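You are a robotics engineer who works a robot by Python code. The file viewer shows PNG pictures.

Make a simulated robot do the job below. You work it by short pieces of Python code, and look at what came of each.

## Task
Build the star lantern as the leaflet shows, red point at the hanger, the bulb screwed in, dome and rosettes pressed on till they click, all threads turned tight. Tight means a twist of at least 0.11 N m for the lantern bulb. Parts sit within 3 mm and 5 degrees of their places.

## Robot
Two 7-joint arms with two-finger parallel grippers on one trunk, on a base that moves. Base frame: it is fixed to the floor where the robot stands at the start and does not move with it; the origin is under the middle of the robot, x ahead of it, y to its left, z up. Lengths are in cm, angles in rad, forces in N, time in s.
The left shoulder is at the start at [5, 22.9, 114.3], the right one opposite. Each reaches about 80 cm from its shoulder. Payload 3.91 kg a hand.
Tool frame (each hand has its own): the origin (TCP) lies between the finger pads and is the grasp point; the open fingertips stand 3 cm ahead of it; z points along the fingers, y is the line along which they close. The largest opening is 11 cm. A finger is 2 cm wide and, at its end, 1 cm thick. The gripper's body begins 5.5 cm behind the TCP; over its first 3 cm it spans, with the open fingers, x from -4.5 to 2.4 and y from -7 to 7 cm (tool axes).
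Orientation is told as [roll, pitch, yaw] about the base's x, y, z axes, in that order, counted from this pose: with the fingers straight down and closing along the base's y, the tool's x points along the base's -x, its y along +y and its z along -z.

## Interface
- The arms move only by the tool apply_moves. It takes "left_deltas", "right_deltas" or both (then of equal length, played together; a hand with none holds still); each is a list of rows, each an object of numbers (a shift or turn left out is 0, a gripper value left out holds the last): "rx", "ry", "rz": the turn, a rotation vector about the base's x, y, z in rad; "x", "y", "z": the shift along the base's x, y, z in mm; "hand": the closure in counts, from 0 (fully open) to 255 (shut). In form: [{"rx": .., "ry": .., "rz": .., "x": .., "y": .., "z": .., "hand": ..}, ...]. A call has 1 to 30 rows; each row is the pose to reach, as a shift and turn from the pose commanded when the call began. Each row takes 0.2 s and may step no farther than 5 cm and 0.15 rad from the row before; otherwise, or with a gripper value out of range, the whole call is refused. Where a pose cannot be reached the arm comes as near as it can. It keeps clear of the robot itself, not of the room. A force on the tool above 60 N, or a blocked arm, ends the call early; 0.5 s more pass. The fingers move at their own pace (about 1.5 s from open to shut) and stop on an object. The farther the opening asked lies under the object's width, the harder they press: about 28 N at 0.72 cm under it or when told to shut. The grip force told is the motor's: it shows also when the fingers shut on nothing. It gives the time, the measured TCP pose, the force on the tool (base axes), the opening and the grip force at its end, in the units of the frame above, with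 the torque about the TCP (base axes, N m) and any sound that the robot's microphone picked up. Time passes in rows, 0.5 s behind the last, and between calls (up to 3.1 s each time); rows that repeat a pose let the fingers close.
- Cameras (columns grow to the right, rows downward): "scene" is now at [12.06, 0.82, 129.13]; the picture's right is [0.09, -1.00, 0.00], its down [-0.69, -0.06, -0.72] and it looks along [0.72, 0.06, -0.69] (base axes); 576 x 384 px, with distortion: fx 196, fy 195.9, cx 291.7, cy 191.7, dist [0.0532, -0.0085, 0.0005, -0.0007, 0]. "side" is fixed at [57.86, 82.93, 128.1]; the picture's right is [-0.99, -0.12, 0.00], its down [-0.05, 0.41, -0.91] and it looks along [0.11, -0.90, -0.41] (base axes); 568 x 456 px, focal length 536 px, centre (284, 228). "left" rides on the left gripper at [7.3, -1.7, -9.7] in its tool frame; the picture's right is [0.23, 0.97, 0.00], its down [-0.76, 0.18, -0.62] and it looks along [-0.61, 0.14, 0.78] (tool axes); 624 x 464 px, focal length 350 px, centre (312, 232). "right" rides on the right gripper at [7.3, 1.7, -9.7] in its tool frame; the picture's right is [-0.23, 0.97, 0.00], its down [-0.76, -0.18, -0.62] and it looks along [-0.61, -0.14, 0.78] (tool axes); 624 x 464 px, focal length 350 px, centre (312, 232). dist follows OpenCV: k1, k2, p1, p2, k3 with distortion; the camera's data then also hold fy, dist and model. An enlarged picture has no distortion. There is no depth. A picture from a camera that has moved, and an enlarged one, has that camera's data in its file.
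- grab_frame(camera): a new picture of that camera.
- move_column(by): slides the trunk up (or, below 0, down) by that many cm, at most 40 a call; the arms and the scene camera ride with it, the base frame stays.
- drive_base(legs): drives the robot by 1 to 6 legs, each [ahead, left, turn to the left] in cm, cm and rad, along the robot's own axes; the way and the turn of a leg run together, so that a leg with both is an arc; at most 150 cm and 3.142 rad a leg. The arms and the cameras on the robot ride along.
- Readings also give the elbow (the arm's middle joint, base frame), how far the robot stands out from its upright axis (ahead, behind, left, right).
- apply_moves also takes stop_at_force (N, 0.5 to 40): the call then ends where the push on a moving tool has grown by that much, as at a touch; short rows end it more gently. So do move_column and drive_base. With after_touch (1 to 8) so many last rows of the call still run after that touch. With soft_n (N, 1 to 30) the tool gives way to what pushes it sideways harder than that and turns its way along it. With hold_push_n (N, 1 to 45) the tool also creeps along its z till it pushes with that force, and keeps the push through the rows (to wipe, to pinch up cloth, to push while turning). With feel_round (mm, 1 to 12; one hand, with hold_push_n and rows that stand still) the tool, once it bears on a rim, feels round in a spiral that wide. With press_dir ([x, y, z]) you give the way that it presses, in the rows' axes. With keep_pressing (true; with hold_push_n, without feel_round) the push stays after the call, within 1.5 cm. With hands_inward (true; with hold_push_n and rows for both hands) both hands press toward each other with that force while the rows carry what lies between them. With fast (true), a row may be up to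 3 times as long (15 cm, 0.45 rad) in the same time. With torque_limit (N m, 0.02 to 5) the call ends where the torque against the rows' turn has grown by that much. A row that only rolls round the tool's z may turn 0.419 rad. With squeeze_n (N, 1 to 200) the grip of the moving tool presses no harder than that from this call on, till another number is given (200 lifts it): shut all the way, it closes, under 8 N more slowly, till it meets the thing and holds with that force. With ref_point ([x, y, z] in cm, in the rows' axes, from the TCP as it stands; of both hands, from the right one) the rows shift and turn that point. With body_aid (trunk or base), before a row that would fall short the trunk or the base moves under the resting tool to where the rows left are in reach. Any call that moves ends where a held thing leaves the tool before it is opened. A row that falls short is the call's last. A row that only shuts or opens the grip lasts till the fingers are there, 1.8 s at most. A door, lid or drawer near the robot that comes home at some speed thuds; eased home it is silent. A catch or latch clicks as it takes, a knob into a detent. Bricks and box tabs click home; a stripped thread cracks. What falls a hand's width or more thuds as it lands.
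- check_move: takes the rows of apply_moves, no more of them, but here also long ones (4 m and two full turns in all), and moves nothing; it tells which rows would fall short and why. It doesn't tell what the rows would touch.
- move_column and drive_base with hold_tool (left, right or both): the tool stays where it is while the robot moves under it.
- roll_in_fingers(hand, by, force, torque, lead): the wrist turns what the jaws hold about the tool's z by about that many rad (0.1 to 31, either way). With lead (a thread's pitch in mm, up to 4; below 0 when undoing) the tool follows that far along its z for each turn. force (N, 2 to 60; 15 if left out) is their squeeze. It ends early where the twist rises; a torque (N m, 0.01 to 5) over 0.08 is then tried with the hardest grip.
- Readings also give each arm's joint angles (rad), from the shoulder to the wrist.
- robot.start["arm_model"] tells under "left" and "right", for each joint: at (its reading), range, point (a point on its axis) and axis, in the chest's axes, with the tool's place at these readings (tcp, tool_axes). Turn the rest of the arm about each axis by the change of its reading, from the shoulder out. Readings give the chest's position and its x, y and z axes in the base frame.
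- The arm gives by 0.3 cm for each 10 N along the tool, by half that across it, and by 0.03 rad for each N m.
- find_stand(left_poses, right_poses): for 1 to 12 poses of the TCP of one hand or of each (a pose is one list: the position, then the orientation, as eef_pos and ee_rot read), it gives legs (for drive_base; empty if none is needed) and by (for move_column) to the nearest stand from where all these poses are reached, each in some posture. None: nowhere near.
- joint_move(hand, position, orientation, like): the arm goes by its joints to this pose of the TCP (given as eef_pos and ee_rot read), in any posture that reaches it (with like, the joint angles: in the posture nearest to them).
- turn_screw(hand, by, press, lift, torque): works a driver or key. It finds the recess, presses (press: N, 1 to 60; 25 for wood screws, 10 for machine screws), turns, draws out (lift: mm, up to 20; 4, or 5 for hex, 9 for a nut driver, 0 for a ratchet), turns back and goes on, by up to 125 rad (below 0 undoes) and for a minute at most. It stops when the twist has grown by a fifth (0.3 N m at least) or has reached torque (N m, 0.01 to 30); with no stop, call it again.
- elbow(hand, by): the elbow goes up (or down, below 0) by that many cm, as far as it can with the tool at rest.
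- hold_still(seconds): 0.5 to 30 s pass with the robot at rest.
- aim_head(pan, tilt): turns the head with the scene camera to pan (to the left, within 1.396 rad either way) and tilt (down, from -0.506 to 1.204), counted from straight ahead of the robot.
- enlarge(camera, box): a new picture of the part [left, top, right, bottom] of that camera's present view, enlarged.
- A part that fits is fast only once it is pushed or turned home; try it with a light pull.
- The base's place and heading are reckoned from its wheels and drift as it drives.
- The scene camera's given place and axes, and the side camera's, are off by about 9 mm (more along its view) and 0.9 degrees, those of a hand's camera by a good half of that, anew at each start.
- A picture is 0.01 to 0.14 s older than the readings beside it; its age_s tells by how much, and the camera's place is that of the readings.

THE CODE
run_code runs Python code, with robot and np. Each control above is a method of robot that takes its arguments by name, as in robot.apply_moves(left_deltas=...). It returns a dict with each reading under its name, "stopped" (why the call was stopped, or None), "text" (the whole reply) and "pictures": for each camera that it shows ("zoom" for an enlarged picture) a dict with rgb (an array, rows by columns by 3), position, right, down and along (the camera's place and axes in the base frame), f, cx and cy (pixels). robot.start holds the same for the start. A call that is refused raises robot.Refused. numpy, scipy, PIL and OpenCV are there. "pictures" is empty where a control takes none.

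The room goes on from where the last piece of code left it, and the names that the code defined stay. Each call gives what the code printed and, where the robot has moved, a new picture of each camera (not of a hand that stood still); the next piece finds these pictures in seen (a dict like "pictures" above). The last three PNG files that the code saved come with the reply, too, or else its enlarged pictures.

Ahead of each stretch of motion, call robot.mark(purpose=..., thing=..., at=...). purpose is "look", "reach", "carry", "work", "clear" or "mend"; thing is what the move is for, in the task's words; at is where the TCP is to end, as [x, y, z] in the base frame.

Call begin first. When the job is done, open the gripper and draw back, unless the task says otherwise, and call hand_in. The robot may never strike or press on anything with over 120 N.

Request:
begin()

```text
The code runs in /workdir/runs/start0.
clock: 0.0
left_eef_pos: [37.96, 16.86, 111.83]
left_ee_rot: [0.001, 0.0, 0.0]
left_contact_force: [-0.1, -0.2, 0.3]
left_ft_torque: [-0.02, 0.0, 0.0]
left_opening: 10.99
left_finger_force: 0.0
left_joint angles: [1.672, 0.733, -1.126, 1.953, -1.29, 2.011, -1.84]
left_elbow: [29.03, 42.16, 117.68]
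right_eef_pos: [32.5, -13.4, 114.63]
right_ee_rot: [0.001, 0.001, -0.001]
right_contact_force: [0.3, 0.0, -0.2]
right_ft_torque: [0.01, 0.02, 0.0]
right_opening: 10.99
right_finger_force: 0.0
right_joint angles: [1.761, 0.651, -1.082, 2.058, -1.119, 2.011, -1.593]
right_elbow: [30.04, -40.12, 119.83]
trunk travel left (down, up): [-36.3, 14.0]
robot x, y, heading: [0.27, 0.08, -0.002]
stands out: [42.6, 29.5, 49.1, 47.2]
chest position: [0.02, 0.08, 114.22]
chest axes: [[1.0, 0.0, 0.0], [0.0, 1.0, 0.0], [0.0, 0.0, 1.0]]
head pan, tilt: [0.089, 0.761]
at 0 s; pictures: scene, right, left, side
```

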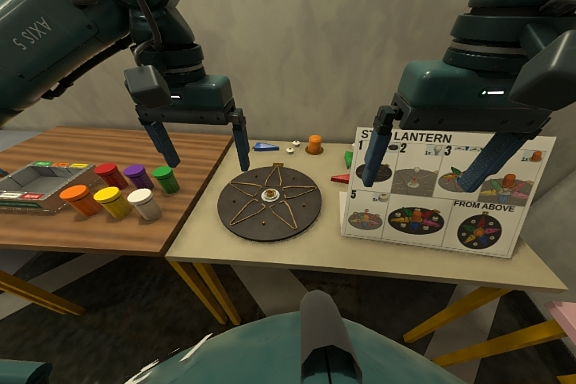

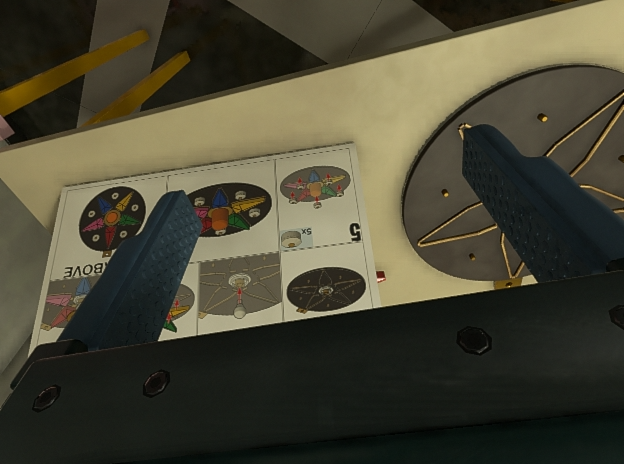

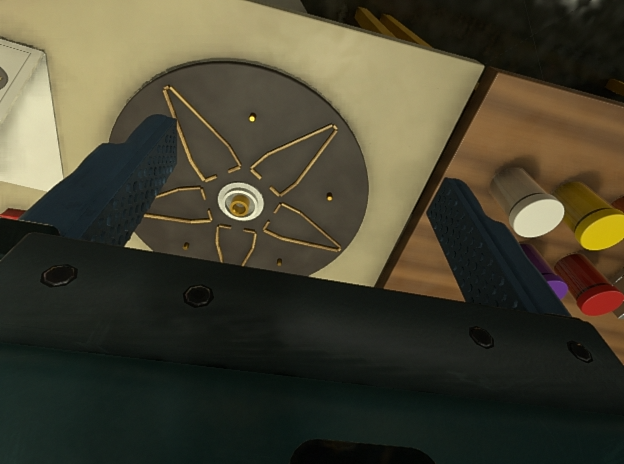

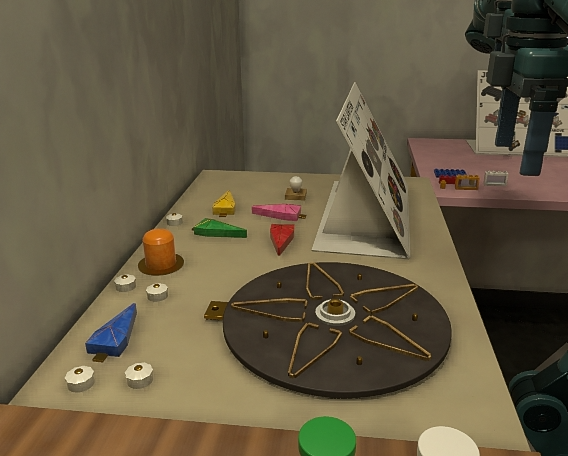

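```python
print(robot.start.keys())
print(robot.start['arm_model'])
for k,v in robot.start['pictures'].items():
    print(k,{a:(b if a!='rgb' else b.shape) for a,b in v.items()})
from PIL import Image
def save(p,n):
    Image.fromarray(p['rgb'] if isinstance(p,dict) else p).save(n)
r=robot.enlarge(camera='scene',box=[335,115,565,270]); print(r['text']); save(r['pictures']['zoom'],'a.png')
r=robot.enlarge(camera='right',box=[20,130,400,350]); print(r['text']); Image.fromarray(r['pictures']['zoom']['rgb']).rotate(180).save('b.png')
r=robot.enlarge(camera='side',box=[50,150,350,410]); print(r['text']); save(r['pictures']['zoom'],'c.png')
```

```text
dict_keys(['stopped', 'text', 'clock', 'left_eef_pos', 'left_ee_rot', 'left_contact_force', 'left_ft_torque', 'left_opening', 'left_finger_force', 'left_joint angles', 'left_elbow', 'right_eef_pos', 'right_ee_rot', 'right_contact_force', 'right_ft_torque', 'right_opening', 'right_finger_force', 'right_joint angles', 'right_elbow', 'trunk travel left (down, up)', 'robot x, y, heading', 'stands out', 'chest position', 'chest axes', 'head pan, tilt', 'pictures', 'arm_model'])
{'left': {'at': [1.67237, 0.73251, -1.12661, 1.95285, -1.28927, 2.00992, -1.83993], 'range': [[-1.15192, 2.96706], [-0.40143, 2.56563], [-2.56563, 2.56563], [0.03491, 2.51327], [-2.86234, 2.86234], [-2.00713, 2.00713], [-3.00197, 3.00197]], 'point': [[5.0, 16.46, 0.0], [5.0, 22.9, 0.0], [11.88, 29.12, 0.7], [29.05, 42.29, 3.31], [33.15, 34.65, 7.9], [38.07, 16.86, 16.58], [38.07, 16.86, 11.08]], 'axis': [[0.0, -1.0, 0.0], [-0.1014, 0.0, 0.9948], [-0.7397, -0.6687, -0.0754], [0.3775, -0.3196, -0.8691], [-0.2411, 0.8723, -0.4254], [0.9638, 0.2667, 0.0008], [-0.0008, 0.0001, 1.0]], 'slides': [False, False, False, False, False, False, False], 'tcp': [38.08, 16.86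, -2.42], 'tool_axes': [[-1.0, -0.0008, -0.0008], [-0.0008, 1.0, -0.0001], [0.0008, -0.0001, -1.0]]}, 'right': {'at': [1.76034, 0.65153, -1.0821, 2.05705, -1.11893, 2.00992, -1.59418], 'range': [[-1.15192, 2.96706], [-0.40143, 2.56563], [-2.56563, 2.56563], [0.03491, 2.51327], [-2.86234, 2.86234], [-2.00713, 2.00713], [-3.00197, 3.00197]], 'point': [[5.0, -16.46, 0.0], [5.0, -22.9, 0.0], [12.26, -28.54, 1.39], [30.08, -40.29, 5.77], [32.08, -32.03, 10.66], [32.52, -13.59, 19.36], [32.52, -13.58, 13.86]], 'axis': [[0.0, -1.0, 0.0], [0.1885, 0.0, -0.9821], [0.7809, -0.6064, 0.1499], [-0.446, -0.3733, 0.8134], [0.0216, 0.9041, 0.4268], [-0.9997, 0.0241, -0.0003], [0.0004, 0.0018, -1.0]], 'slides': [False, False, False, False, False, False, False], 'tcp': [32.53, -13.55, 0.36], 'tool_axes': [[-1.0, 0.0006, -0.0004], [0.0006, 1.0, 0.0018], [0.0004, 0.0018, -1.0]]}}
scene {'position': array([ 12.06,   0.82, 129.13]), 'right': array([ 0.0895, -0.996 ,  0.    ]), 'down': array([-0.6869, -0.0617, -0.7241]), 'along': array([ 0.7212,  0.0648, -0.6897]), 'f': 196.0, 'cx': 291.7, 'cy': 191.7, 'fy': 195.9, 'dist': array([ 0.0532, -0.0085,  0.0005, -0.0007,  0.    ]), 'model': 'radial', 'age_s': 0.082, 'rgb': (384, 576, 3)}
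right {'position': array([ 25.26, -11.93, 124.38]), 'right': array([0.2275, 0.9738, 0.0032]), 'down': array([ 0.761 , -0.1799,  0.6233]), 'along': array([ 0.6075, -0.1394, -0.782 ]), 'f': 349.6, 'cx': 312.0, 'cy': 232.0, 'age_s': 0.105, 'rgb': (464, 624, 3)}
left {'position': array([ 30.82,  15.22, 121.5 ]), 'right': array([-2.276e-01,  9.738e-01,  8.000e-04]), 'down': array([0.7624, 0.1777, 0.6223]), 'along': array([ 0.6058,  0.1423, -0.7828]), 'f': 349.6, 'cx': 312.0, 'cy': 232.0, 'age_s': 0.078, 'rgb': (464, 624, 3)}
side {'position': array([ 57.86,  82.93, 128.1 ]), 'right': array([-0.9924, -0.1229,  0.    ]), 'down': array([-0.0506,  0.4087, -0.9112]), 'along': array([ 0.112 , -0.9043, -0.4119]), 'f': 536.4, 'cx': 284.0, 'cy': 228.0, 'age_s': 0.085, 'rgb': (456, 568, 3)}
2.50 times; it has an f, cx and cy of its own
1.64 times; it has an f, cx and cy of its own
1.75 times; it has an f, cx and cy of its own
at 0 s; pictures: a.png, b.png, c.png
```

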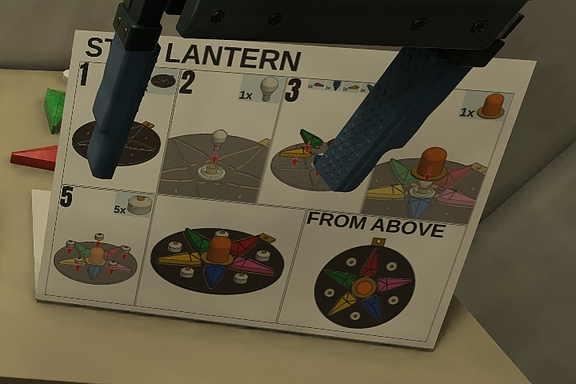

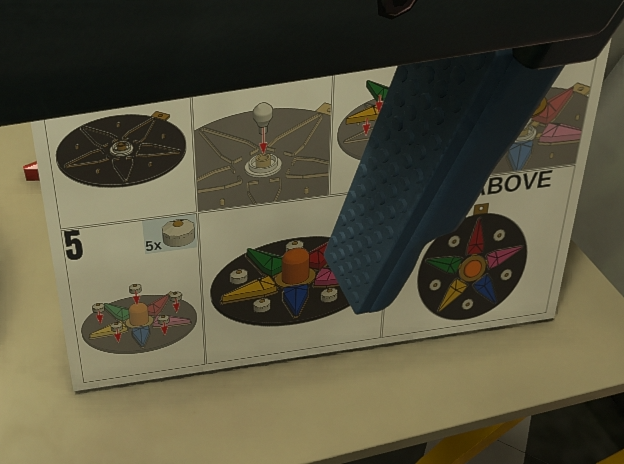

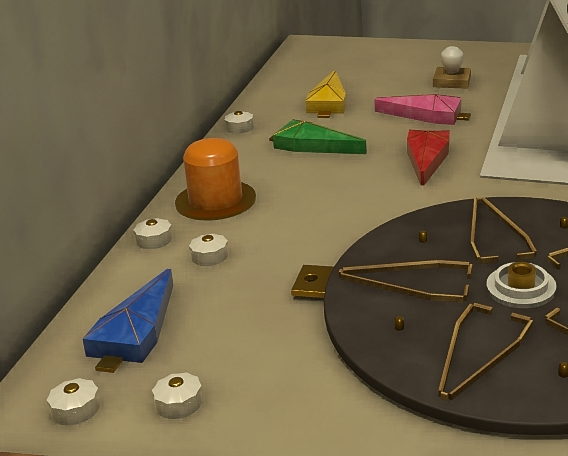

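```python
r=robot.enlarge(camera='scene',box=[440,190,530,260]); print(r['text']); save(r['pictures']['zoom'],'a.png')
r=robot.enlarge(camera='scene',box=[385,130,475,200]); print(r['text']); save(r['pictures']['zoom'],'b.png')
r=robot.enlarge(camera='scene',box=[455,135,550,210]); print(r['text']); save(r['pictures']['zoom'],'c.png')
```

```text
5.65 times; it has an f, cx and cy of its own
5.57 times; it has an f, cx and cy of its own
5.28 times; it has an f, cx and cy of its own
at 0 s; pictures: a.png, b.png, c.png
```

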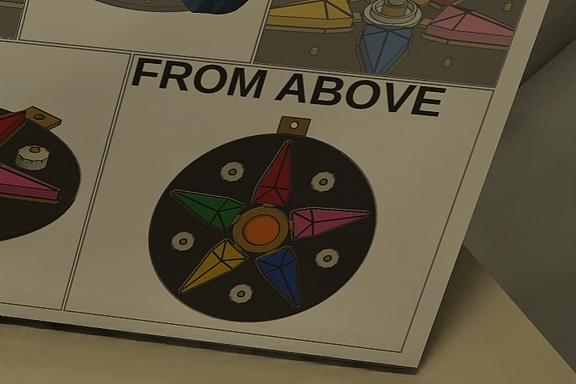

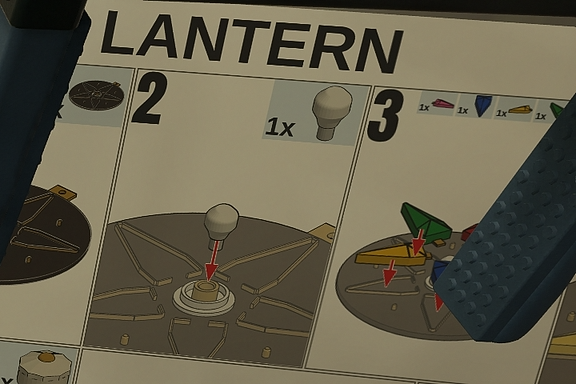

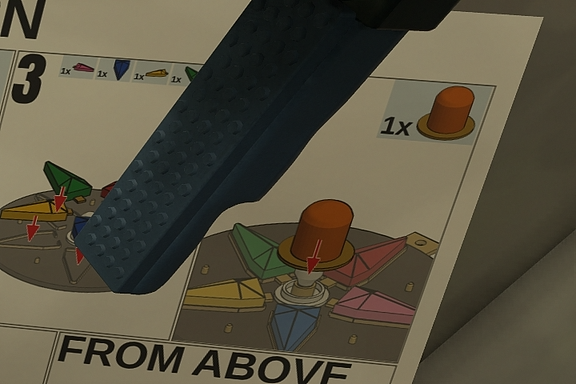

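```python
r=robot.enlarge(camera='left',box=[180,150,300,250]); print(r['text']); save(r['pictures']['zoom'],'a.png')
r=robot.enlarge(camera='side',box=[235,165,325,260]); print(r['text']); save(r['pictures']['zoom'],'b.png')
r=robot.enlarge(camera='side',box=[285,275,385,350]); print(r['text']); save(r['pictures']['zoom'],'c.png')
```

```text
4.64 times; it has an f, cx and cy of its own
4.80 times; it has an f, cx and cy of its own
5.68 times; it has an f, cx and cy of its own
at 0 s; pictures: a.png, b.png, c.png
```

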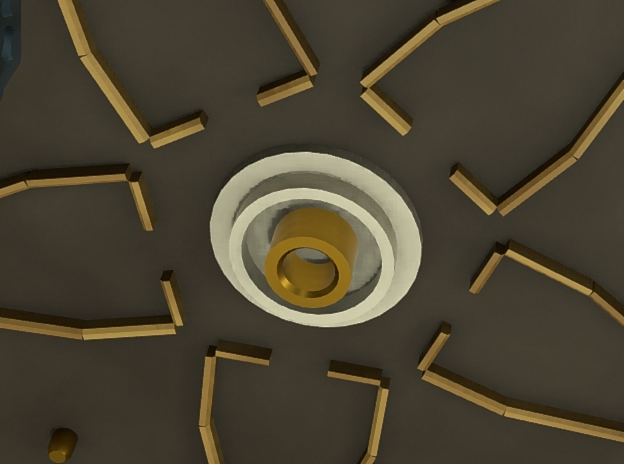

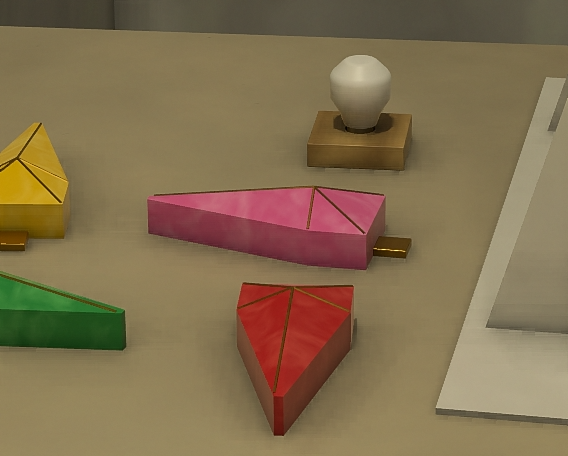

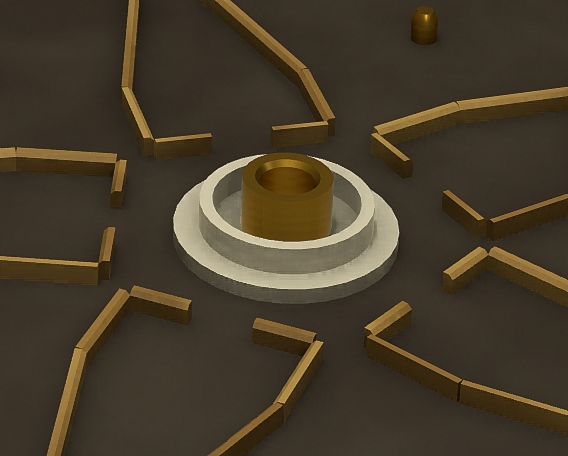

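```python
import cv2, json
from scipy.spatial.transform import Rotation as Rot
from scipy.optimize import least_squares
def ray(p,u,v):
    if 'dist' in p and p.get('dist') is not None:
        K=np.array([[p['f'],0,p['cx']],[0,p.get('fy',p['f']),p['cy']],[0,0,1]])
        x,y=cv2.undistortPoints(np.array([[[u,v]]],float),K,np.array(p['dist']))[0,0]
    else:
        x=(u-p['cx'])/p['f']; y=(v-p['cy'])/p['f']
    d=np.array(p['along'])+x*np.array(p['right'])+y*np.array(p['down'])
    return np.array(p['position'],float),d/np.linalg.norm(d)
def onz(p,u,v,z):
    o,d=ray(p,u,v); return o+d*(z-o[2])/d[2]
def proj(p,X):
    X=np.atleast_2d(X)-np.array(p['position'])
    z=X@np.array(p['along']); x=X@np.array(p['right'])/z; y=X@np.array(p['down'])/z
    if p.get('dist') is not None:
        k1,k2,p1,p2,k3=p['dist']; r2=x*x+y*y; s=1+k1*r2+k2*r2**2
        x,y=x*s+2*p1*x*y+p2*(r2+2*x*x), y*s+p1*(r2+2*y*y)+2*p2*x*y
    return np.stack([p['cx']+p['f']*x,p['cy']+p.get('fy',p['f'])*y],1)
def tri(*obs):
    A=np.zeros((3,3));b=np.zeros(3);rs=[]
    for p,u,v in obs:
        o,d=ray(p,u,v);M=np.eye(3)-np.outer(d,d);A+=M;b+=M@o;rs.append((o,d))
    X=np.linalg.solve(A,b)
    return X,[round(float(np.linalg.norm(np.cross(X-o,d))),2) for o,d in rs]
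def zoom(cam,box,name=None):
    p=robot.enlarge(camera=cam,box=[int(b) for b in box])['pictures']['zoom']
    if name: save(p,name)
    return p
np.set_printoptions(precision=3,suppress=True,linewidth=150)
S0=robot.start['pictures']
zs1=zoom('side',[195,240,460,410],'a.png')
zl1=zoom('left',[100,50,380,285],'b.png')
zc1=zoom('scene',[205,130,365,245],'c.png')
for z in (zs1,zl1,zc1): print({a:(b if a!='rgb' else b.shape) for a,b in z.items()})
```

```text
{'position': array([ 57.86,  82.93, 128.1 ]), 'right': array([-0.992, -0.123,  0.   ]), 'down': array([-0.051,  0.409, -0.911]), 'along': array([ 0.112, -0.904, -0.412]), 'f': 1149.8, 'cx': 190.8, 'cy': 20.1, 'age_s': 0.085, 'rgb': (456, 568, 3)}
{'position': array([ 30.82,  15.22, 121.5 ]), 'right': array([-0.228,  0.974,  0.001]), 'down': array([0.762, 0.178, 0.622]), 'along': array([ 0.606,  0.142, -0.783]), 'f': 690.2, 'cx': 454.2, 'cy': 359.4, 'age_s': 0.078, 'rgb': (464, 624, 3)}
{'position': array([ 12.06,   0.82, 129.13]), 'right': array([ 0.089, -0.996,  0.   ]), 'down': array([-0.687, -0.062, -0.724]), 'along': array([ 0.721,  0.065, -0.69 ]), 'f': 656.9, 'cx': 309.7, 'cy': 205.8, 'age_s': 0.082, 'rgb': (384, 576, 3)}
at 0 s; pictures: a.png, b.png, c.png
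```

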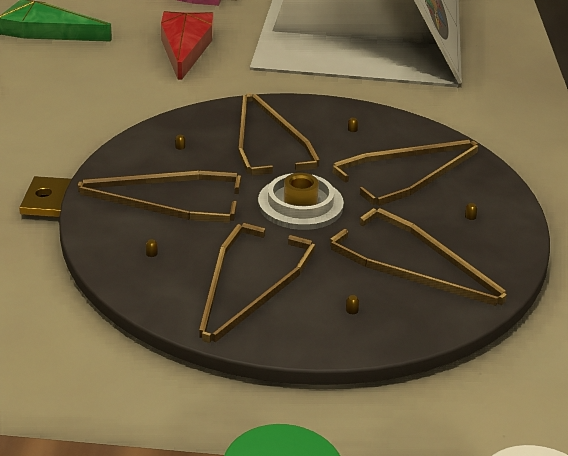

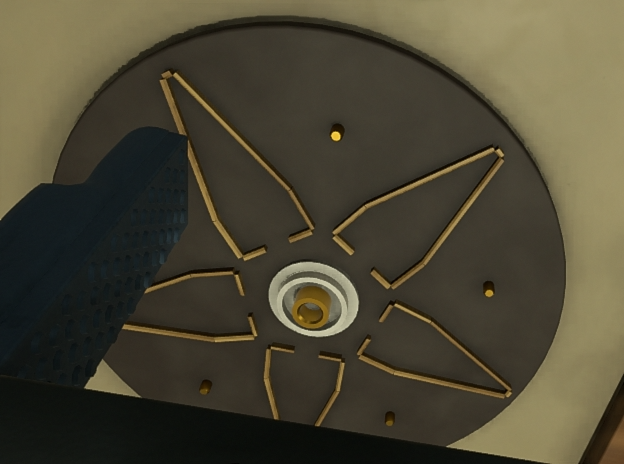

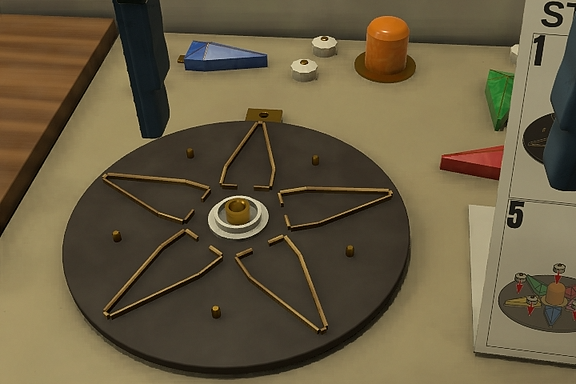

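```python
F={'tR':dict(c=(261,122),s=(80,184)),'tG':dict(c=(103,176),s=(206,335),l=(508,393)),'tY':dict(c=(106,316),s=(503,296),l=(499,152)),
'tB':dict(c=(324,331),s=(475,143),l=(166,74)),'tP':dict(c=(391,192),s=(249,95)),
'pRG':dict(c=(190,150),s=(152,241),l=(389,422)),'pGY':dict(c=(116,233),s=(352,297),l=(489,292)),'pYB':dict(c=(215,309),s=(471,205),l=(336,135)),
'pBP':dict(c=(350,247),s=(352,119)),'pPR':dict(c=(315,157),s=(180,136),l=(204,390)),'sock':dict(c=(238,204),s=(301,180),l=(310,312))}
C={'c':zc1,'s':zs1,'l':zl1}
for k,f in F.items():
    print(k,*tri(*[(C[c],*uv) for c,uv in f.items()]))
zs2=zoom('side',[55,270,195,400],'a.png')
zs3=zoom('side',[130,180,260,300],'b.png')
zc2=zoom('scene',[235,125,355,190],'c.png')
```

```text
tR [74.858 12.316 82.297] [0.06, 0.06]
tG [63.728 27.593 82.084] [0.45, 0.08, 0.47]
tY [45.498 21.632 82.148] [0.21, 0.07, 0.24]
tB [45.411  2.569 82.282] [0.14, 0.11, 0.1]
tP [63.634 -3.088 82.365] [0.14, 0.14]
pRG [68.349 19.11  82.586] [0.33, 0.08, 0.36]
pGY [54.966 23.528 82.596] [0.28, 0.07, 0.3]
pYB [46.594 12.148 82.684] [0.19, 0.08, 0.21]
pBP [55.019  0.849 82.789] [0.11, 0.11]
pPR [68.267  5.042 82.643] [0.31, 0.11, 0.37]
sock [58.627 12.059 83.794] [0.35, 0.11, 0.36]
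at 0 s; pictures: a.png, b.png, c.png
```

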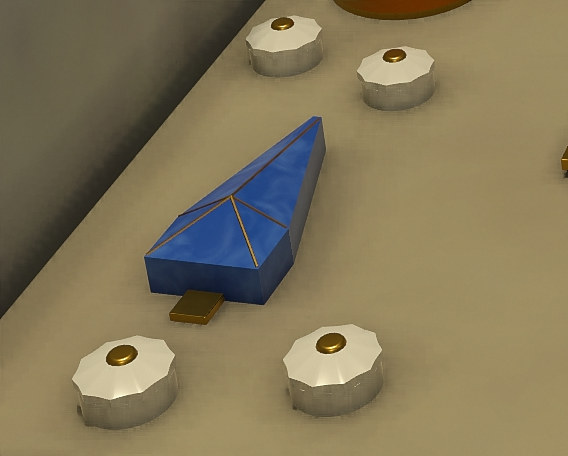

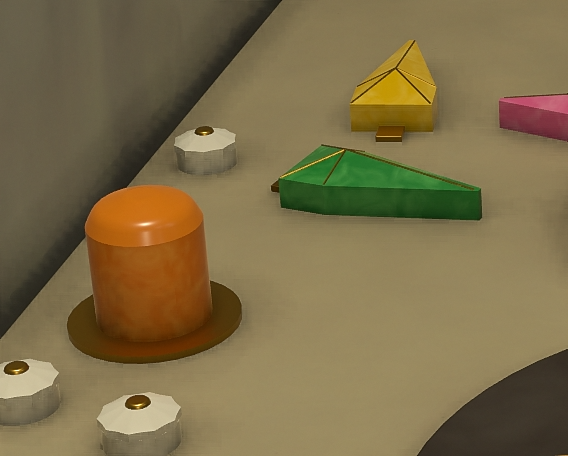

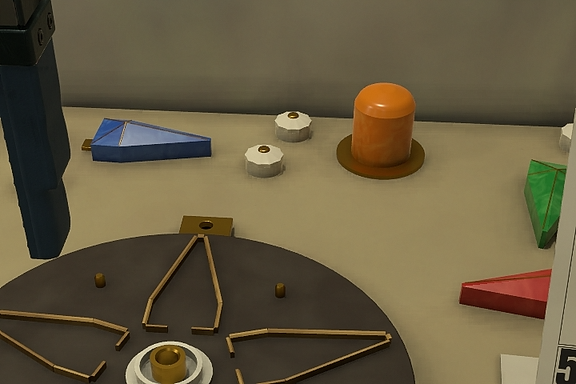

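```python
print('rosA top',*tri((zs2,282,22),(zc2,293,114)))
print('rosB top',*tri((zs2,394,54),(zc2,264,148)))
print('blue tip top',*tri((zs2,318,117),(zc2,211,139)))
print('blue apex',*tri((zs2,232,196),(zc2,126,121)))
print('blue base near corner bottom',*tri((zs2,263,305),(zc2,94,161)))
print('blue base near corner top',*tri((zs2,258,267),(zc2,91,144)))
print('dome top',*tri((zs3,143,200),(zc2,385,90)))
print('green tip bottom',*tri((zs3,481,219),(zc2,541,248)))
print('red tip bottom',*tri((zs1,181,79),(zc2,460,305)))
s=S0['side'];c=S0['scene']
print('leaflet top left',*tri((s,355,82),(c,357,127)))
print('leaflet bottom left',*tri((s,409,257),(c,341,235)))
for n,uv,z in [('bulb top',(296,178),85),('bulb block bottom front',(295,200),80.7),('pink apex',(287,204),83),('yellow apex',(226,197),83),('green apex',(213,218),83),('red apex',(282,225),83),('ros5',(175,214),82.7),('ros3',(79,371),82.7),('ros4',(139,367),82.7),('tablefarback',(203,170),80.7),('tableback',(10,403),80.7),('leafback1',(313,250),80.7),('leafback2',(335,181),80.7),('tablefront',(428,177),80.7),('tablefront2',(530,450),80.7)]:
    print(n,onz(s,*uv,z))
print(onz(c,557,136,103),onz(c,512,258,80.7),onz(c,568,292,80.7),onz(c,167,256,80.7))
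```

```text
rosA top [95.039  6.228 82.547] [0.04, 0.04]
rosB top [88.581  8.457 82.517] [0.05, 0.05]
blue tip top [90.353 13.68  82.142] [0.05, 0.05]
blue apex [90.721 21.8   83.415] [0.06, 0.06]
blue base near corner bottom [88.521 24.765 80.319] [0.01, 0.01]
blue base near corner top [88.468 24.79  82.202] [0.02, 0.02]
dome top [91.628 -2.32  87.191] [0.14, 0.14]
green tip bottom [ 77.955 -16.051  80.511] [0.13, 0.13]
red tip bottom [70.144 -8.895 80.404] [0.03, 0.03]
leaflet top left [ 56.445 -10.385 111.083] [2.35, 2.35]
leaflet bottom left [ 45.487 -10.321  81.008] [0.15, 0.15]
bulb top [ 70.319 -41.658  85.   ]
bulb block bottom front [ 70.127 -37.823  80.7  ]
pink apex [ 71.071 -29.267  83.   ]
yellow apex [ 85.76  -31.896  83.   ]
green apex [ 85.76  -19.356  83.   ]
red apex [ 70.718 -17.527  83.   ]
ros5 [ 94.705 -21.177  82.7  ]
ros3 [90.986 31.044 82.7  ]
ros4 [83.582 29.323 82.7  ]
tablefarback [ 98.296 -57.729  80.7  ]
tableback [98.125 35.597 80.7  ]
leafback1 [ 63.797 -11.41   80.7  ]
leafback2 [ 61.012 -52.935  80.7  ]
tablefront [ 36.058 -59.322  80.7  ]
tablefront2 [35.989 35.38  80.7  ]
[ 65.808 -61.779 103.   ] [ 43.375 -52.747  80.7  ] [ 35.973 -58.943  80.7  ] [35.498 35.663 80.7  ]
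at 0 s; pictures: none, as the robot has not moved
```

```python
za=zoom('side',[440,300,568,456],'a.png')
zb=zoom('scene',[100,230,576,384],'b.png')
zc=zoom('side',[290,70,440,270],'c.png')
print('leaflet top near',*tri((s,336,122),(c,357,127)))
print('leaflet top far',*tri((s,355,82),(c,557,136)))
print('wheel',onz(s,545,412,8),onz(s,545,412,12))
print('legs',onz(c,237,324,0),onz(c,222,322,0),onz(c,407,339,0),onz(c,432,361,0),onz(c,82,312,0))
print('pink table',onz(s,408,139,80),onz(s,440,196,80),onz(c,544,302,80))
print(robot.find_stand(right_poses=[[70.3,-41.7,85,0,0,0],[58.6,12.1,87,0,0,0]]))
print(robot.find_stand(left_poses=[[95,6.2,83.7,0,0,0],[58.6,12.1,87,0,0,0]]))
print(robot.find_stand(right_poses=[[94.7,-21.2,83.7,0,0,0],[58.6,12.1,87,0,0,0]]))
```

```text
leaflet top near [ 60.383 -11.224 106.433] [0.24, 0.24]
leaflet top far [ 57.198 -51.793 106.93 ] [0.24, 0.24]
wheel [ -6.501 -53.655   8.   ] [ -4.357 -49.106  12.   ]
legs [39.169 33.464  0.   ] [39.45  41.987  0.   ] [ 41.324 -57.112   0.   ] [ 33.867 -66.08    0.   ] [ 39.153 121.284   0.   ]
pink table [  37.747 -101.661   80.   ] [ 34.506 -46.814  80.   ] [ 33.471 -52.908  80.   ]
{'stopped': None, 'text': 'legs: [[15.0, 0.0, 0.0], [0.0, 0.0, 0.262]]\nby: -10.0', 'legs': [[15.0, 0.0, 0.0], [0.0, 0.0, 0.262]], 'by': -10.0, 'pictures': {}}
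{'stopped': None, 'text': 'legs: [[15.0, -7.5, 0.0], [0.0, 0.0, -1.047]]\nby: -10.0', 'legs': [[15.0, -7.5, 0.0], [0.0, 0.0, -1.047]], 'by': -10.0, 'pictures': {}}
{'stopped': None, 'text': 'legs: [[15.0, -7.5, 0.0], [0.0, 0.0, 1.047]]\nby: -10.0', 'legs': [[15.0, -7.5, 0.0], [0.0, 0.0, 1.047]], 'by': -10.0, 'pictures': {}}
at 0 s; pictures: scene, side, a.png, b.png, c.png
```

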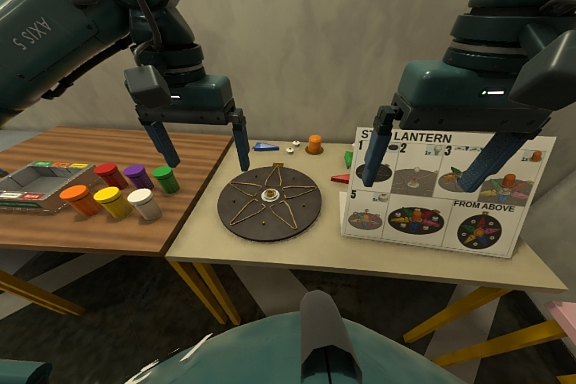

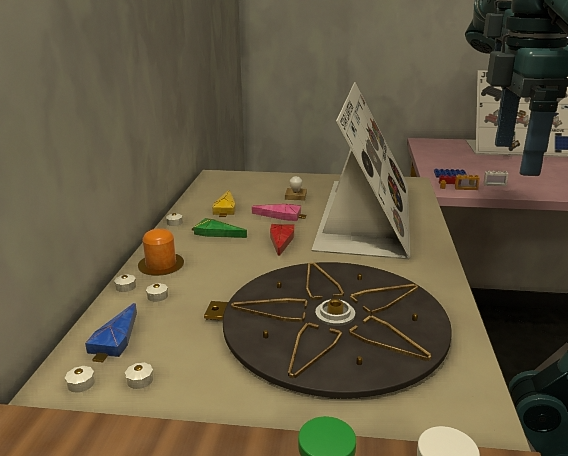

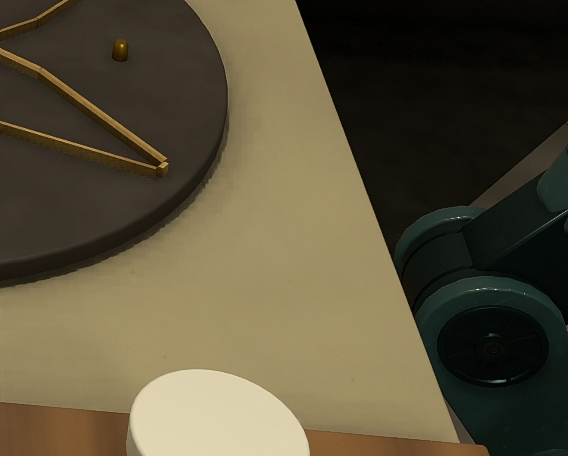

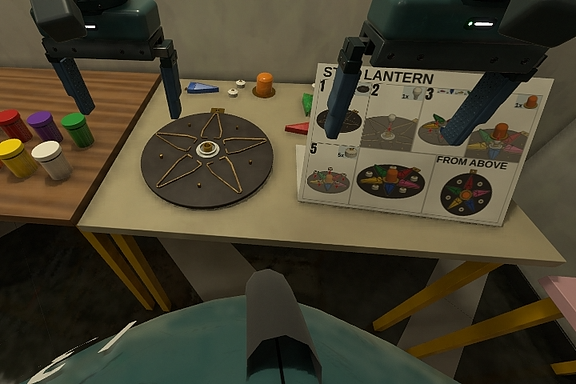

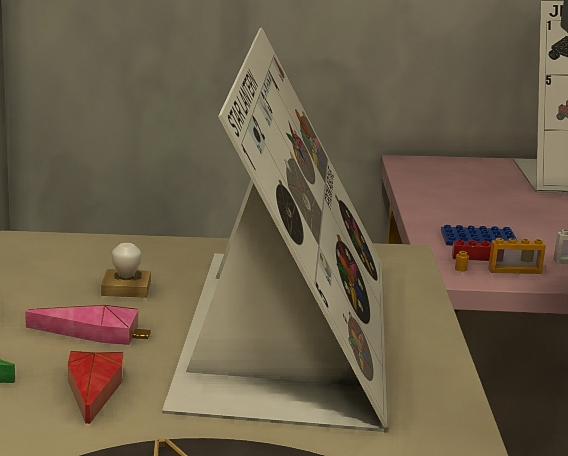

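```python
def ony(p,u,v,y):
    o,d=ray(p,u,v); return o+d*(y-o[1])/d[1]
for w in (4,5,6,7,8):
    print(w,ony(za,492,349,w),ony(za,416,335,w),ony(za,395,262,-w),ony(za,480,278,w),ony(za,455,207,-w),ony(za,568,145,-w))
AM=robot.start['arm_model']
def fk(side,q,full=False):
    m=AM[side];R=np.eye(3);t=np.zeros(3);pts=[]
    for i in range(7):
        p=np.array(m['point'][i]);a=np.array(m['axis'][i]);a=a/np.linalg.norm(a)
        pts.append(R@p+t)
        Ri=Rot.from_rotvec(a*(q[i]-m['at'][i])).as_matrix()
        t=R@(p-Ri@p)+t;R=R@Ri
    tcp=R@np.array(m['tcp'])+t;Rt=R@np.array(m['tool_axes']).T
    return (tcp,Rt,np.array(pts)) if full else (tcp,Rt)
for sd in ('left','right'):
    tcp,Rt,pts=fk(sd,AM[sd]['at'],True)
    print(sd,np.linalg.norm(pts[3]-pts[1]),np.linalg.norm(pts[5]-pts[3]),np.linalg.norm(tcp-pts[5]))
    for q4 in (0.035,0.2,0.4,0.6,0.8,1.0):
        q=list(AM[sd]['at']);q[3]=q4;tcp,Rt,pts=fk(sd,q,True);print(q4,np.linalg.norm(pts[5]-pts[1]))
for x in (100,110,120,140):
    print(x,robot.find_stand(left_poses=[[x,22,83.7,0,0,0]],right_poses=[[x,-22,83.7,0,0,0]])['text'])
print(robot.find_stand(left_poses=[[95,6.2,83.7,0,0,0],[91,31,83.7,0,0,0],[46.6,12.1,85,0,0,0]],right_poses=[[94.7,-21.2,83.7,0,0,0],[58.6,12.1,87,0,0,0]])['text'])
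```

```text
4 [20.847  4.    56.946] [25.443  4.    57.532] [24.536 -4.    56.431] [22.56   4.    62.342] [21.586 -4.    61.295] [15.728 -4.    66.774]
5 [21.316  5.    57.847] [25.853  5.    58.426] [24.152 -5.    55.606] [23.007  5.    63.175] [21.169 -5.    60.527] [15.243 -5.    66.068]
6 [21.785  6.    58.749] [26.264  6.    59.32 ] [23.769 -6.    54.782] [23.454  6.    64.008] [20.751 -6.    59.758] [14.759 -6.    65.363]
7 [22.254  7.    59.65 ] [26.675  7.    60.214] [23.386 -7.    53.957] [23.901  7.    64.841] [20.334 -7.    58.99 ] [14.274 -7.    64.657]
8 [22.722  8.    60.552] [27.085  8.    61.108] [23.002 -8.    53.133] [24.348  8.    65.674] [19.917 -8.    58.221] [13.789 -8.    63.952]
left 31.06977148290602 30.068890900729944 19.000002631578763
0.035 61.06849962266384
0.2 61.102119761001745
0.4 60.58597451754546
0.6 59.464642936286005
0.8 57.74933878561189
1.0 55.45721732430829
right 31.059803605303106 30.058804034758268 19.000044736789437
0.035 61.04817100498226
0.2 61.082291195487315
0.4 60.566932596844325
0.6 59.446578006608945
0.8 57.73243143069956
1.0 55.441636563145025
100 legs: None
by: None
110 legs: None
by: None
120 legs: None
by: None
140 legs: None
by: None
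legs: None
by: None
at 0 s; pictures: scene, side
```

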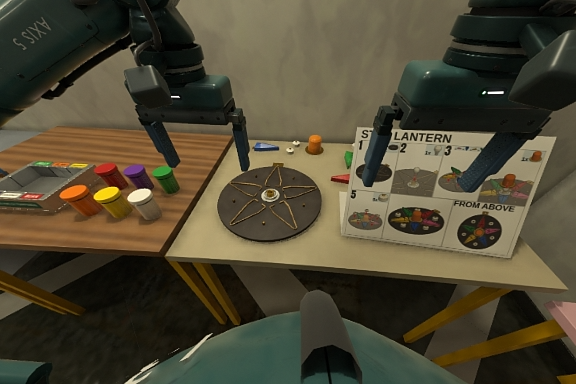

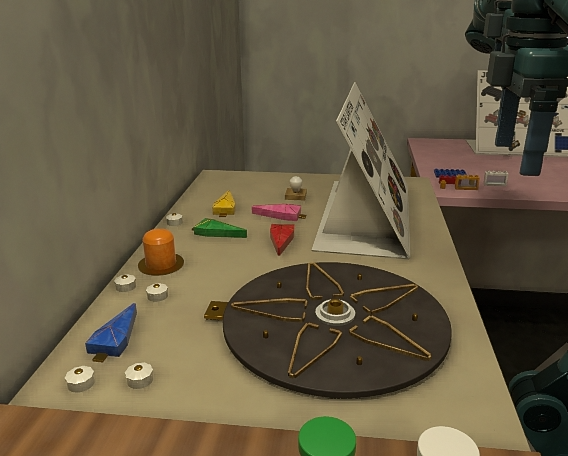

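```python
for x in (72,76,80,84,88,92,96):
    print(x,robot.find_stand(left_poses=[[x,22,83.7,0,0,0]],right_poses=[[x,-22,83.7,0,0,0]])['text'].replace('\n',' '))
parts={'bulb':(70.3,-41.7),'red':(70.7,-17.5),'pink':(71,-29.3),'green':(85.8,-19.4),'yellow':(85.8,-31.9),'blue':(90.7,21.8),'dome':(91.6,-2.3),'r1':(95,6.2),'r2':(88.6,8.5),'r3':(91,31),'r4':(83.6,29.3),'r5':(94.7,-21.2)}
for k,(x,y) in parts.items():
    print(k,'L',robot.find_stand(left_poses=[[x,y,83.7,0,0,0]])['text'].replace('\n',' '),'| R',robot.find_stand(right_poses=[[x,y,83.7,0,0,0]])['text'].replace('\n',' '))
```

```text
72 legs: [[22.5, 0.0, 0.0]] by: 0.0
76 legs: [[22.5, 0.0, 0.0]] by: -10.0
80 legs: [[22.5, 0.0, 0.0]] by: -10.0
84 legs: [[22.5, 0.0, 0.0]] by: -10.0
88 legs: None by: None
92 legs: None by: None
96 legs: None by: None
bulb L legs: [[15.0, -30.0, 0.0], [0.0, 0.0, -0.524]] by: -10.0 | R legs: [[22.5, 0.0, 0.0]] by: 0.0
red L legs: [[22.5, -22.5, 0.0]] by: 0.0 | R legs: [[22.5, 0.0, 0.0]] by: 0.0
pink L legs: [[15.0, -22.5, 0.0], [0.0, 0.0, -0.524]] by: 0.0 | R legs: [[22.5, 0.0, 0.0]] by: 0.0
green L legs: [[15.0, -22.5, 0.0], [0.0, 0.0, -1.047]] by: -10.0 | R legs: [[15.0, -7.5, 0.0], [0.0, 0.0, 1.047]] by: -10.0
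yellow L legs: [[15.0, -30.0, 0.0], [0.0, 0.0, -1.047]] by: -10.0 | R legs: [[15.0, -15.0, 0.0], [0.0, 0.0, 1.047]] by: -10.0
blue L legs: [[15.0, 7.5, 0.0], [0.0, 0.0, -1.047]] by: -10.0 | R legs: [[15.0, 7.5, 0.0], [0.0, 0.0, 1.571]] by: -10.0
dome L legs: [[15.0, -7.5, 0.0], [0.0, 0.0, -1.047]] by: -10.0 | R legs: [[15.0, 0.0, 0.0], [0.0, 0.0, 1.047]] by: -10.0
r1 L legs: [[15.0, 0.0, 0.0], [0.0, 0.0, -1.047]] by: -10.0 | R legs: [[15.0, 7.5, 0.0], [0.0, 0.0, 1.047]] by: -10.0
r2 L legs: [[15.0, 0.0, 0.0], [0.0, 0.0, -1.047]] by: -10.0 | R legs: [[15.0, 7.5, 0.0], [0.0, 0.0, 1.047]] by: -10.0
r3 L legs: [[15.0, 7.5, 0.0], [0.0, 0.0, -1.047]] by: -10.0 | R legs: [[15.0, 7.5, 0.0], [0.0, 0.0, 1.571]] by: -10.0
r4 L legs: [[15.0, 7.5, 0.0], [0.0, 0.0, -1.047]] by: -10.0 | R legs: [[15.0, 7.5, 0.0], [0.0, 0.0, 1.571]] by: -10.0
r5 L legs: [[67.5, -82.5, 0.0]] by: 0.0 | R legs: [[15.0, -7.5, 0.0], [0.0, 0.0, 1.047]] by: -10.0
at 0 s; pictures: scene, side
```

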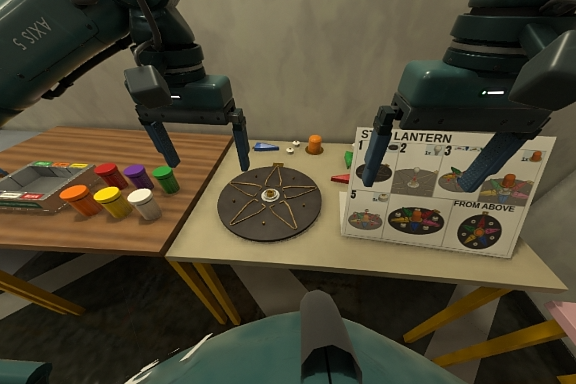

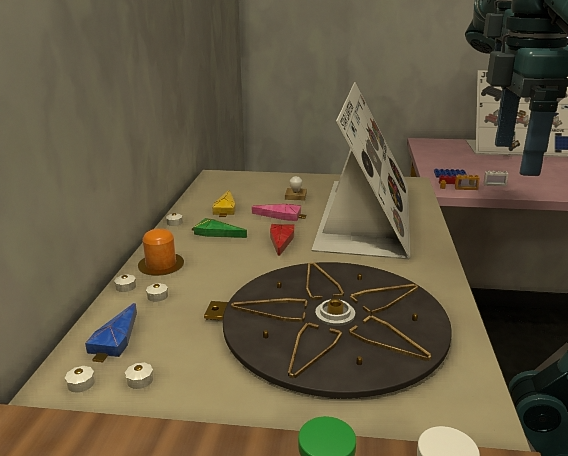

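```python
R0=np.diag([-1.,1.,-1.])
def Rz(a): return Rot.from_rotvec([0,0,a]).as_matrix()
def Rtool(rpy): return Rot.from_euler('xyz',rpy).as_matrix()@R0
def rpy_of(R): return Rot.from_matrix(R@R0.T).as_euler('xyz')
def rod(a,t):
    K=np.array([[0,-a[2],a[1]],[a[2],0,-a[0]],[-a[1],a[0],0]]);return np.eye(3)+np.sin(t)*K+(1-np.cos(t))*K@K
MM={sd:dict(P=np.array(AM[sd]['point']),A=np.array([np.array(a)/np.linalg.norm(a) for a in AM[sd]['axis']]),q0=np.array(AM[sd]['at']),lim=np.array(AM[sd]['range']),tcp=np.array(AM[sd]['tcp']),Rt=Rot.from_matrix(np.array(AM[sd]['tool_axes']).T).as_matrix()) for sd in AM}
def fkj(sd,q):
    m=MM[sd];R=np.eye(3);t=np.zeros(3);P=np.zeros((7,3));A=np.zeros((7,3))
    for i in range(7):
        p=m['P'][i];P[i]=R@p+t;A[i]=R@m['A'][i];Ri=rod(m['A'][i],q[i]-m['q0'][i]);t=R@(p-Ri@p)+t;R=R@Ri
    tcp=R@m['tcp']+t
    J=np.vstack([np.cross(A,tcp-P).T/100,A.T])
    return tcp,R@m['Rt'],P,J
def ik(sd,p,R,q,it=60,wr=0.3):
    q=np.array(q,float);lim=MM[sd]['lim'];W=np.array([1,1,1,wr,wr,wr])
    for _ in range(it):
        t,Rt,P,J=fkj(sd,q)
        e=np.r_[(p-t)/100,Rot.from_matrix(R@Rt.T).as_rotvec()]*W;J=J*W[:,None]
        if np.linalg.norm(e)<1e-4:break
        free=np.ones(7,bool)
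        for _ in range(3):
            Jf=J*free;dq=Jf.T@np.linalg.solve(Jf@Jf.T+1e-4*np.eye(6),e)
            bad=((q>=lim[:,1]-1e-6)&(dq>0))|((q<=lim[:,0]+1e-6)&(dq<0))
            if not bad.any():break
            free&=~bad
        dq*=min(1,0.3/max(1e-9,np.abs(dq).max()));q=np.clip(q+dq,lim[:,0],lim[:,1])
    return q,np.linalg.norm(e)*100
# leaflet as a point cloud
LT0=np.array([60.4,-11.0,106.6]);LT1=np.array([57.4,-52,106.9]);LB0=np.array([45.5,-10.2,80.6]);LB1=np.array([42.7,-51,80.6])
LEAF=np.array([(LB0+(LB1-LB0)*a)*(1-b)+(LT0+(LT1-LT0)*a)*b for a in np.linspace(0,1,30) for b in np.linspace(0,1,16)]+
  [(np.array([62.3,-12,80.6])+(LB1-LB0)*a)*(1-b)+(np.array([57.5,-11.5,101.5])+(LB1-LB0)*a)*b for a in np.linspace(0,1,30) for b in np.linspace(0,1,10)])
def segd(a,b,X):
    d=b-a;t=np.clip((X-a)@d/(d@d),0,1);return np.linalg.norm(X-a-t[:,None]*d,axis=1).min()
def clear(sd,q,st,X=None):
    X=LEAF if X is None else X
    t,Rt,P,J=fkj(sd,q);Rb=Rz(st[2]);o=np.array([st[0],st[1],st[3]])
    P=P@Rb.T+o;t=Rb@t+o;Rt=Rb@Rt;sg=1 if sd=='right' else -1
    T=lambda v:t+Rt@np.array(v)
    return dict(up=segd(P[1],P[3],X)-5.5,fore=segd(P[3],P[5],X)-5,hand=segd(P[5],T([0,0,-8]),X)-4.5,body=segd(T([-1,-5,-7]),T([-1,5,-7]),X)-4,cam=segd(T([7.3,1.7*sg,-9.7]),T([9,2.1*sg,-12]),X)-2.8),P
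def postures(sd,p,yaw,st,n=14,seed=0):
    Rb=Rz(st[2]);o=np.array([st[0],st[1],st[3]]);pl=Rb.T@(np.array(p)-o);Rl=Rb.T@Rtool([0,0,yaw]);rg=np.random.default_rng(seed);lim=MM[sd]['lim'];out=[]
    for k in range(n):
        q0=MM[sd]['q0']+rg.normal(0,0.7,7)*(k>0);q,e=ik(sd,pl,Rl,np.clip(q0,lim[:,0],lim[:,1]))
        if e<0.05:
            c,P=clear(sd,q,st);out.append((P[3][2],q,min(c.values()),P[3],np.minimum(q-lim[:,0],lim[:,1]-q).min()))
    return sorted(out,key=lambda a:a[0])
def follow(sd,q,st,way,verbose=True):
    Rb=Rz(st[2]);o=np.array([st[0],st[1],st[3]]);t,Rt,P,J=fkj(sd,q);p0=Rb@t+o;y0=way[0];lim=MM[sd]['lim']
    for name,p,y in way[1:]:
        p=np.array(p,float);n=int(max(np.linalg.norm(p-p0)/2,abs(y-y0)/0.1,1))+1;mc=(99,'');me=0
        for k in range(1,n+1):
            q,e=ik(sd,Rb.T@(p0+(p-p0)*k/n-o),Rb.T@Rtool([0,0,y0+(y-y0)*k/n]),q,it=25);c,P=clear(sd,q,st);kk=min(c,key=c.get);mc=min(mc,(round(float(c[kk]),1),kk));me=max(me,e)
        if verbose and (name or me>0.1 or mc[0]<3):print(f'{name:8s}',np.round(q,2),'elb',np.round(P[3]),'clr',mc,'err %.2f'%me)
        p0,y0=p,y
    return q
for st in [(19,2,np.radians(55),124)]:
    print('shoulder',Rz(st[2])@np.array([5,-22.9,0])+[st[0],st[1],st[3]])
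    for nm,p,y in [('bulb',(70.3,-41.7,85.5),-1.2),('pink',(72,-29.5,83.7),0),('sock',(58.6,12.1,88),0),('YB',(46.6,12.1,85),0),('r5',(94.7,-21.2,83.7),0)]:
        print(nm)
        for a in postures('right',p,y,st,n=8): print('   ',np.round(a[1],2),'clr %.1f'%a[2],np.round(a[3]),'m %.2f'%a[4])
```

```text
shoulder [ 40.626  -7.039 124.   ]
bulb
    [ 1.68  2.45 -2.19  1.38 -1.55  1.01 -2.03] clr -0.5 [ 45. -38. 120.] m 0.12
    [ 1.64  2.42 -2.21  1.38 -1.51  0.98 -2.03] clr -0.1 [ 46. -38. 121.] m 0.14
    [ 1.63  2.42 -2.22  1.38 -1.49  0.96 -2.03] clr -0.0 [ 46. -38. 121.] m 0.15
    [ 1.6   2.4  -2.24  1.38 -1.45  0.93 -2.03] clr 0.3 [ 46. -38. 122.] m 0.17
    [ 1.51  2.35 -2.28  1.38 -1.34  0.85 -2.05] clr 1.1 [ 48. -37. 124.] m 0.22
    [ 1.27  2.2  -2.36  1.38 -0.99  0.65 -2.18] clr 3.0 [ 52. -36. 128.] m 0.21
    [2.68 1.37 1.52 1.38 0.96 0.64 2.87] clr 4.5 [ 67. -23. 128.] m 0.14
pink
    [ 2.    2.51 -2.21  1.66 -1.97  1.25 -2.85] clr -4.3 [ 44. -36. 113.] m 0.05
    [ 1.94  2.47 -2.23  1.66 -1.92  1.19 -2.83] clr -3.4 [ 45. -36. 114.] m 0.09
    [ 1.93  2.47 -2.24  1.66 -1.91  1.18 -2.82] clr -3.2 [ 45. -36. 115.] m 0.10
    [ 1.76  2.36 -2.28  1.66 -1.79  1.02 -2.77] clr -1.1 [ 48. -37. 119.] m 0.20
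    [ 1.4   2.16 -2.29  1.66 -1.53  0.71 -2.74] clr 2.3 [ 53. -35. 125.] m 0.27
    [ 1.4   2.16 -2.29  1.66 -1.53  0.71 -2.74] clr 2.3 [ 53. -35. 125.] m 0.27
    [ 0.96  2.   -2.16  1.66 -1.2   0.44 -2.84] clr 2.3 [ 59. -32. 130.] m 0.16
    [2.45 1.21 2.   1.66 0.99 0.34 1.72] clr 2.3 [ 69. -19. 131.] m 0.52
sock
    [ 0.85  1.19 -1.42  2.2  -2.09  1.32 -1.12] clr 4.6 [ 69. -15. 115.] m 0.31
    [ 0.97  1.19 -1.54  2.2  -2.08  1.28 -1.1 ] clr 5.4 [ 70. -14. 116.] m 0.31
    [ 1.22  1.18 -1.83  2.2  -2.05  1.2  -1.05] clr 7.3 [ 71. -13. 119.] m 0.31
    [ 1.46  1.14 -2.11  2.2  -2.02  1.1  -1.  ] clr 9.1 [ 71. -11. 121.] m 0.31
    [ 1.52  1.12 -2.18  2.2  -2.01  1.07 -0.98] clr 9.7 [ 71. -10. 122.] m 0.31
    [ 1.79  0.99 -2.51  2.2  -1.97  0.9  -0.89] clr 12.5 [ 72.  -7. 126.] m 0.05
    [ 1.82  0.97 -2.56  2.2  -1.97  0.87 -0.88] clr 12.9 [ 72.  -6. 127.] m 0.01
    [ 1.82  0.97 -2.56  2.2  -1.97  0.87 -0.87] clr 13.0 [ 72.  -6. 127.] m 0.01
YB
    [ 0.8   0.91 -1.61  2.31 -2.36  1.43 -0.71] clr 1.4 [ 68.  -8. 110.] m 0.20
    [ 0.91  0.9  -1.73  2.31 -2.34  1.38 -0.66] clr 3.0 [ 69.  -7. 111.] m 0.20
    [ 1.1   0.87 -1.94  2.31 -2.31  1.29 -0.57] clr 5.9 [ 70.  -4. 114.] m 0.20
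    [ 1.22  0.83 -2.07  2.31 -2.3   1.22 -0.5 ] clr 8.0 [ 70.  -3. 116.] m 0.20
    [ 1.57  0.6  -2.47  2.31 -2.28  0.95 -0.24] clr 14.0 [ 69.   5. 122.] m 0.09
    [ 1.62  0.54 -2.54  2.31 -2.28  0.9  -0.18] clr 14.0 [ 69.   7. 124.] m 0.03
    [ 1.65  0.51 -2.56  2.31 -2.29  0.87 -0.15] clr 14.0 [ 68.   7. 124.] m 0.00
r5
    [0.96 0.83 1.98 0.55 1.85 1.27 2.6 ] clr 3.5 [ 69.  -8. 112.] m 0.40
at 0 s; pictures: none, as the robot has not moved
```

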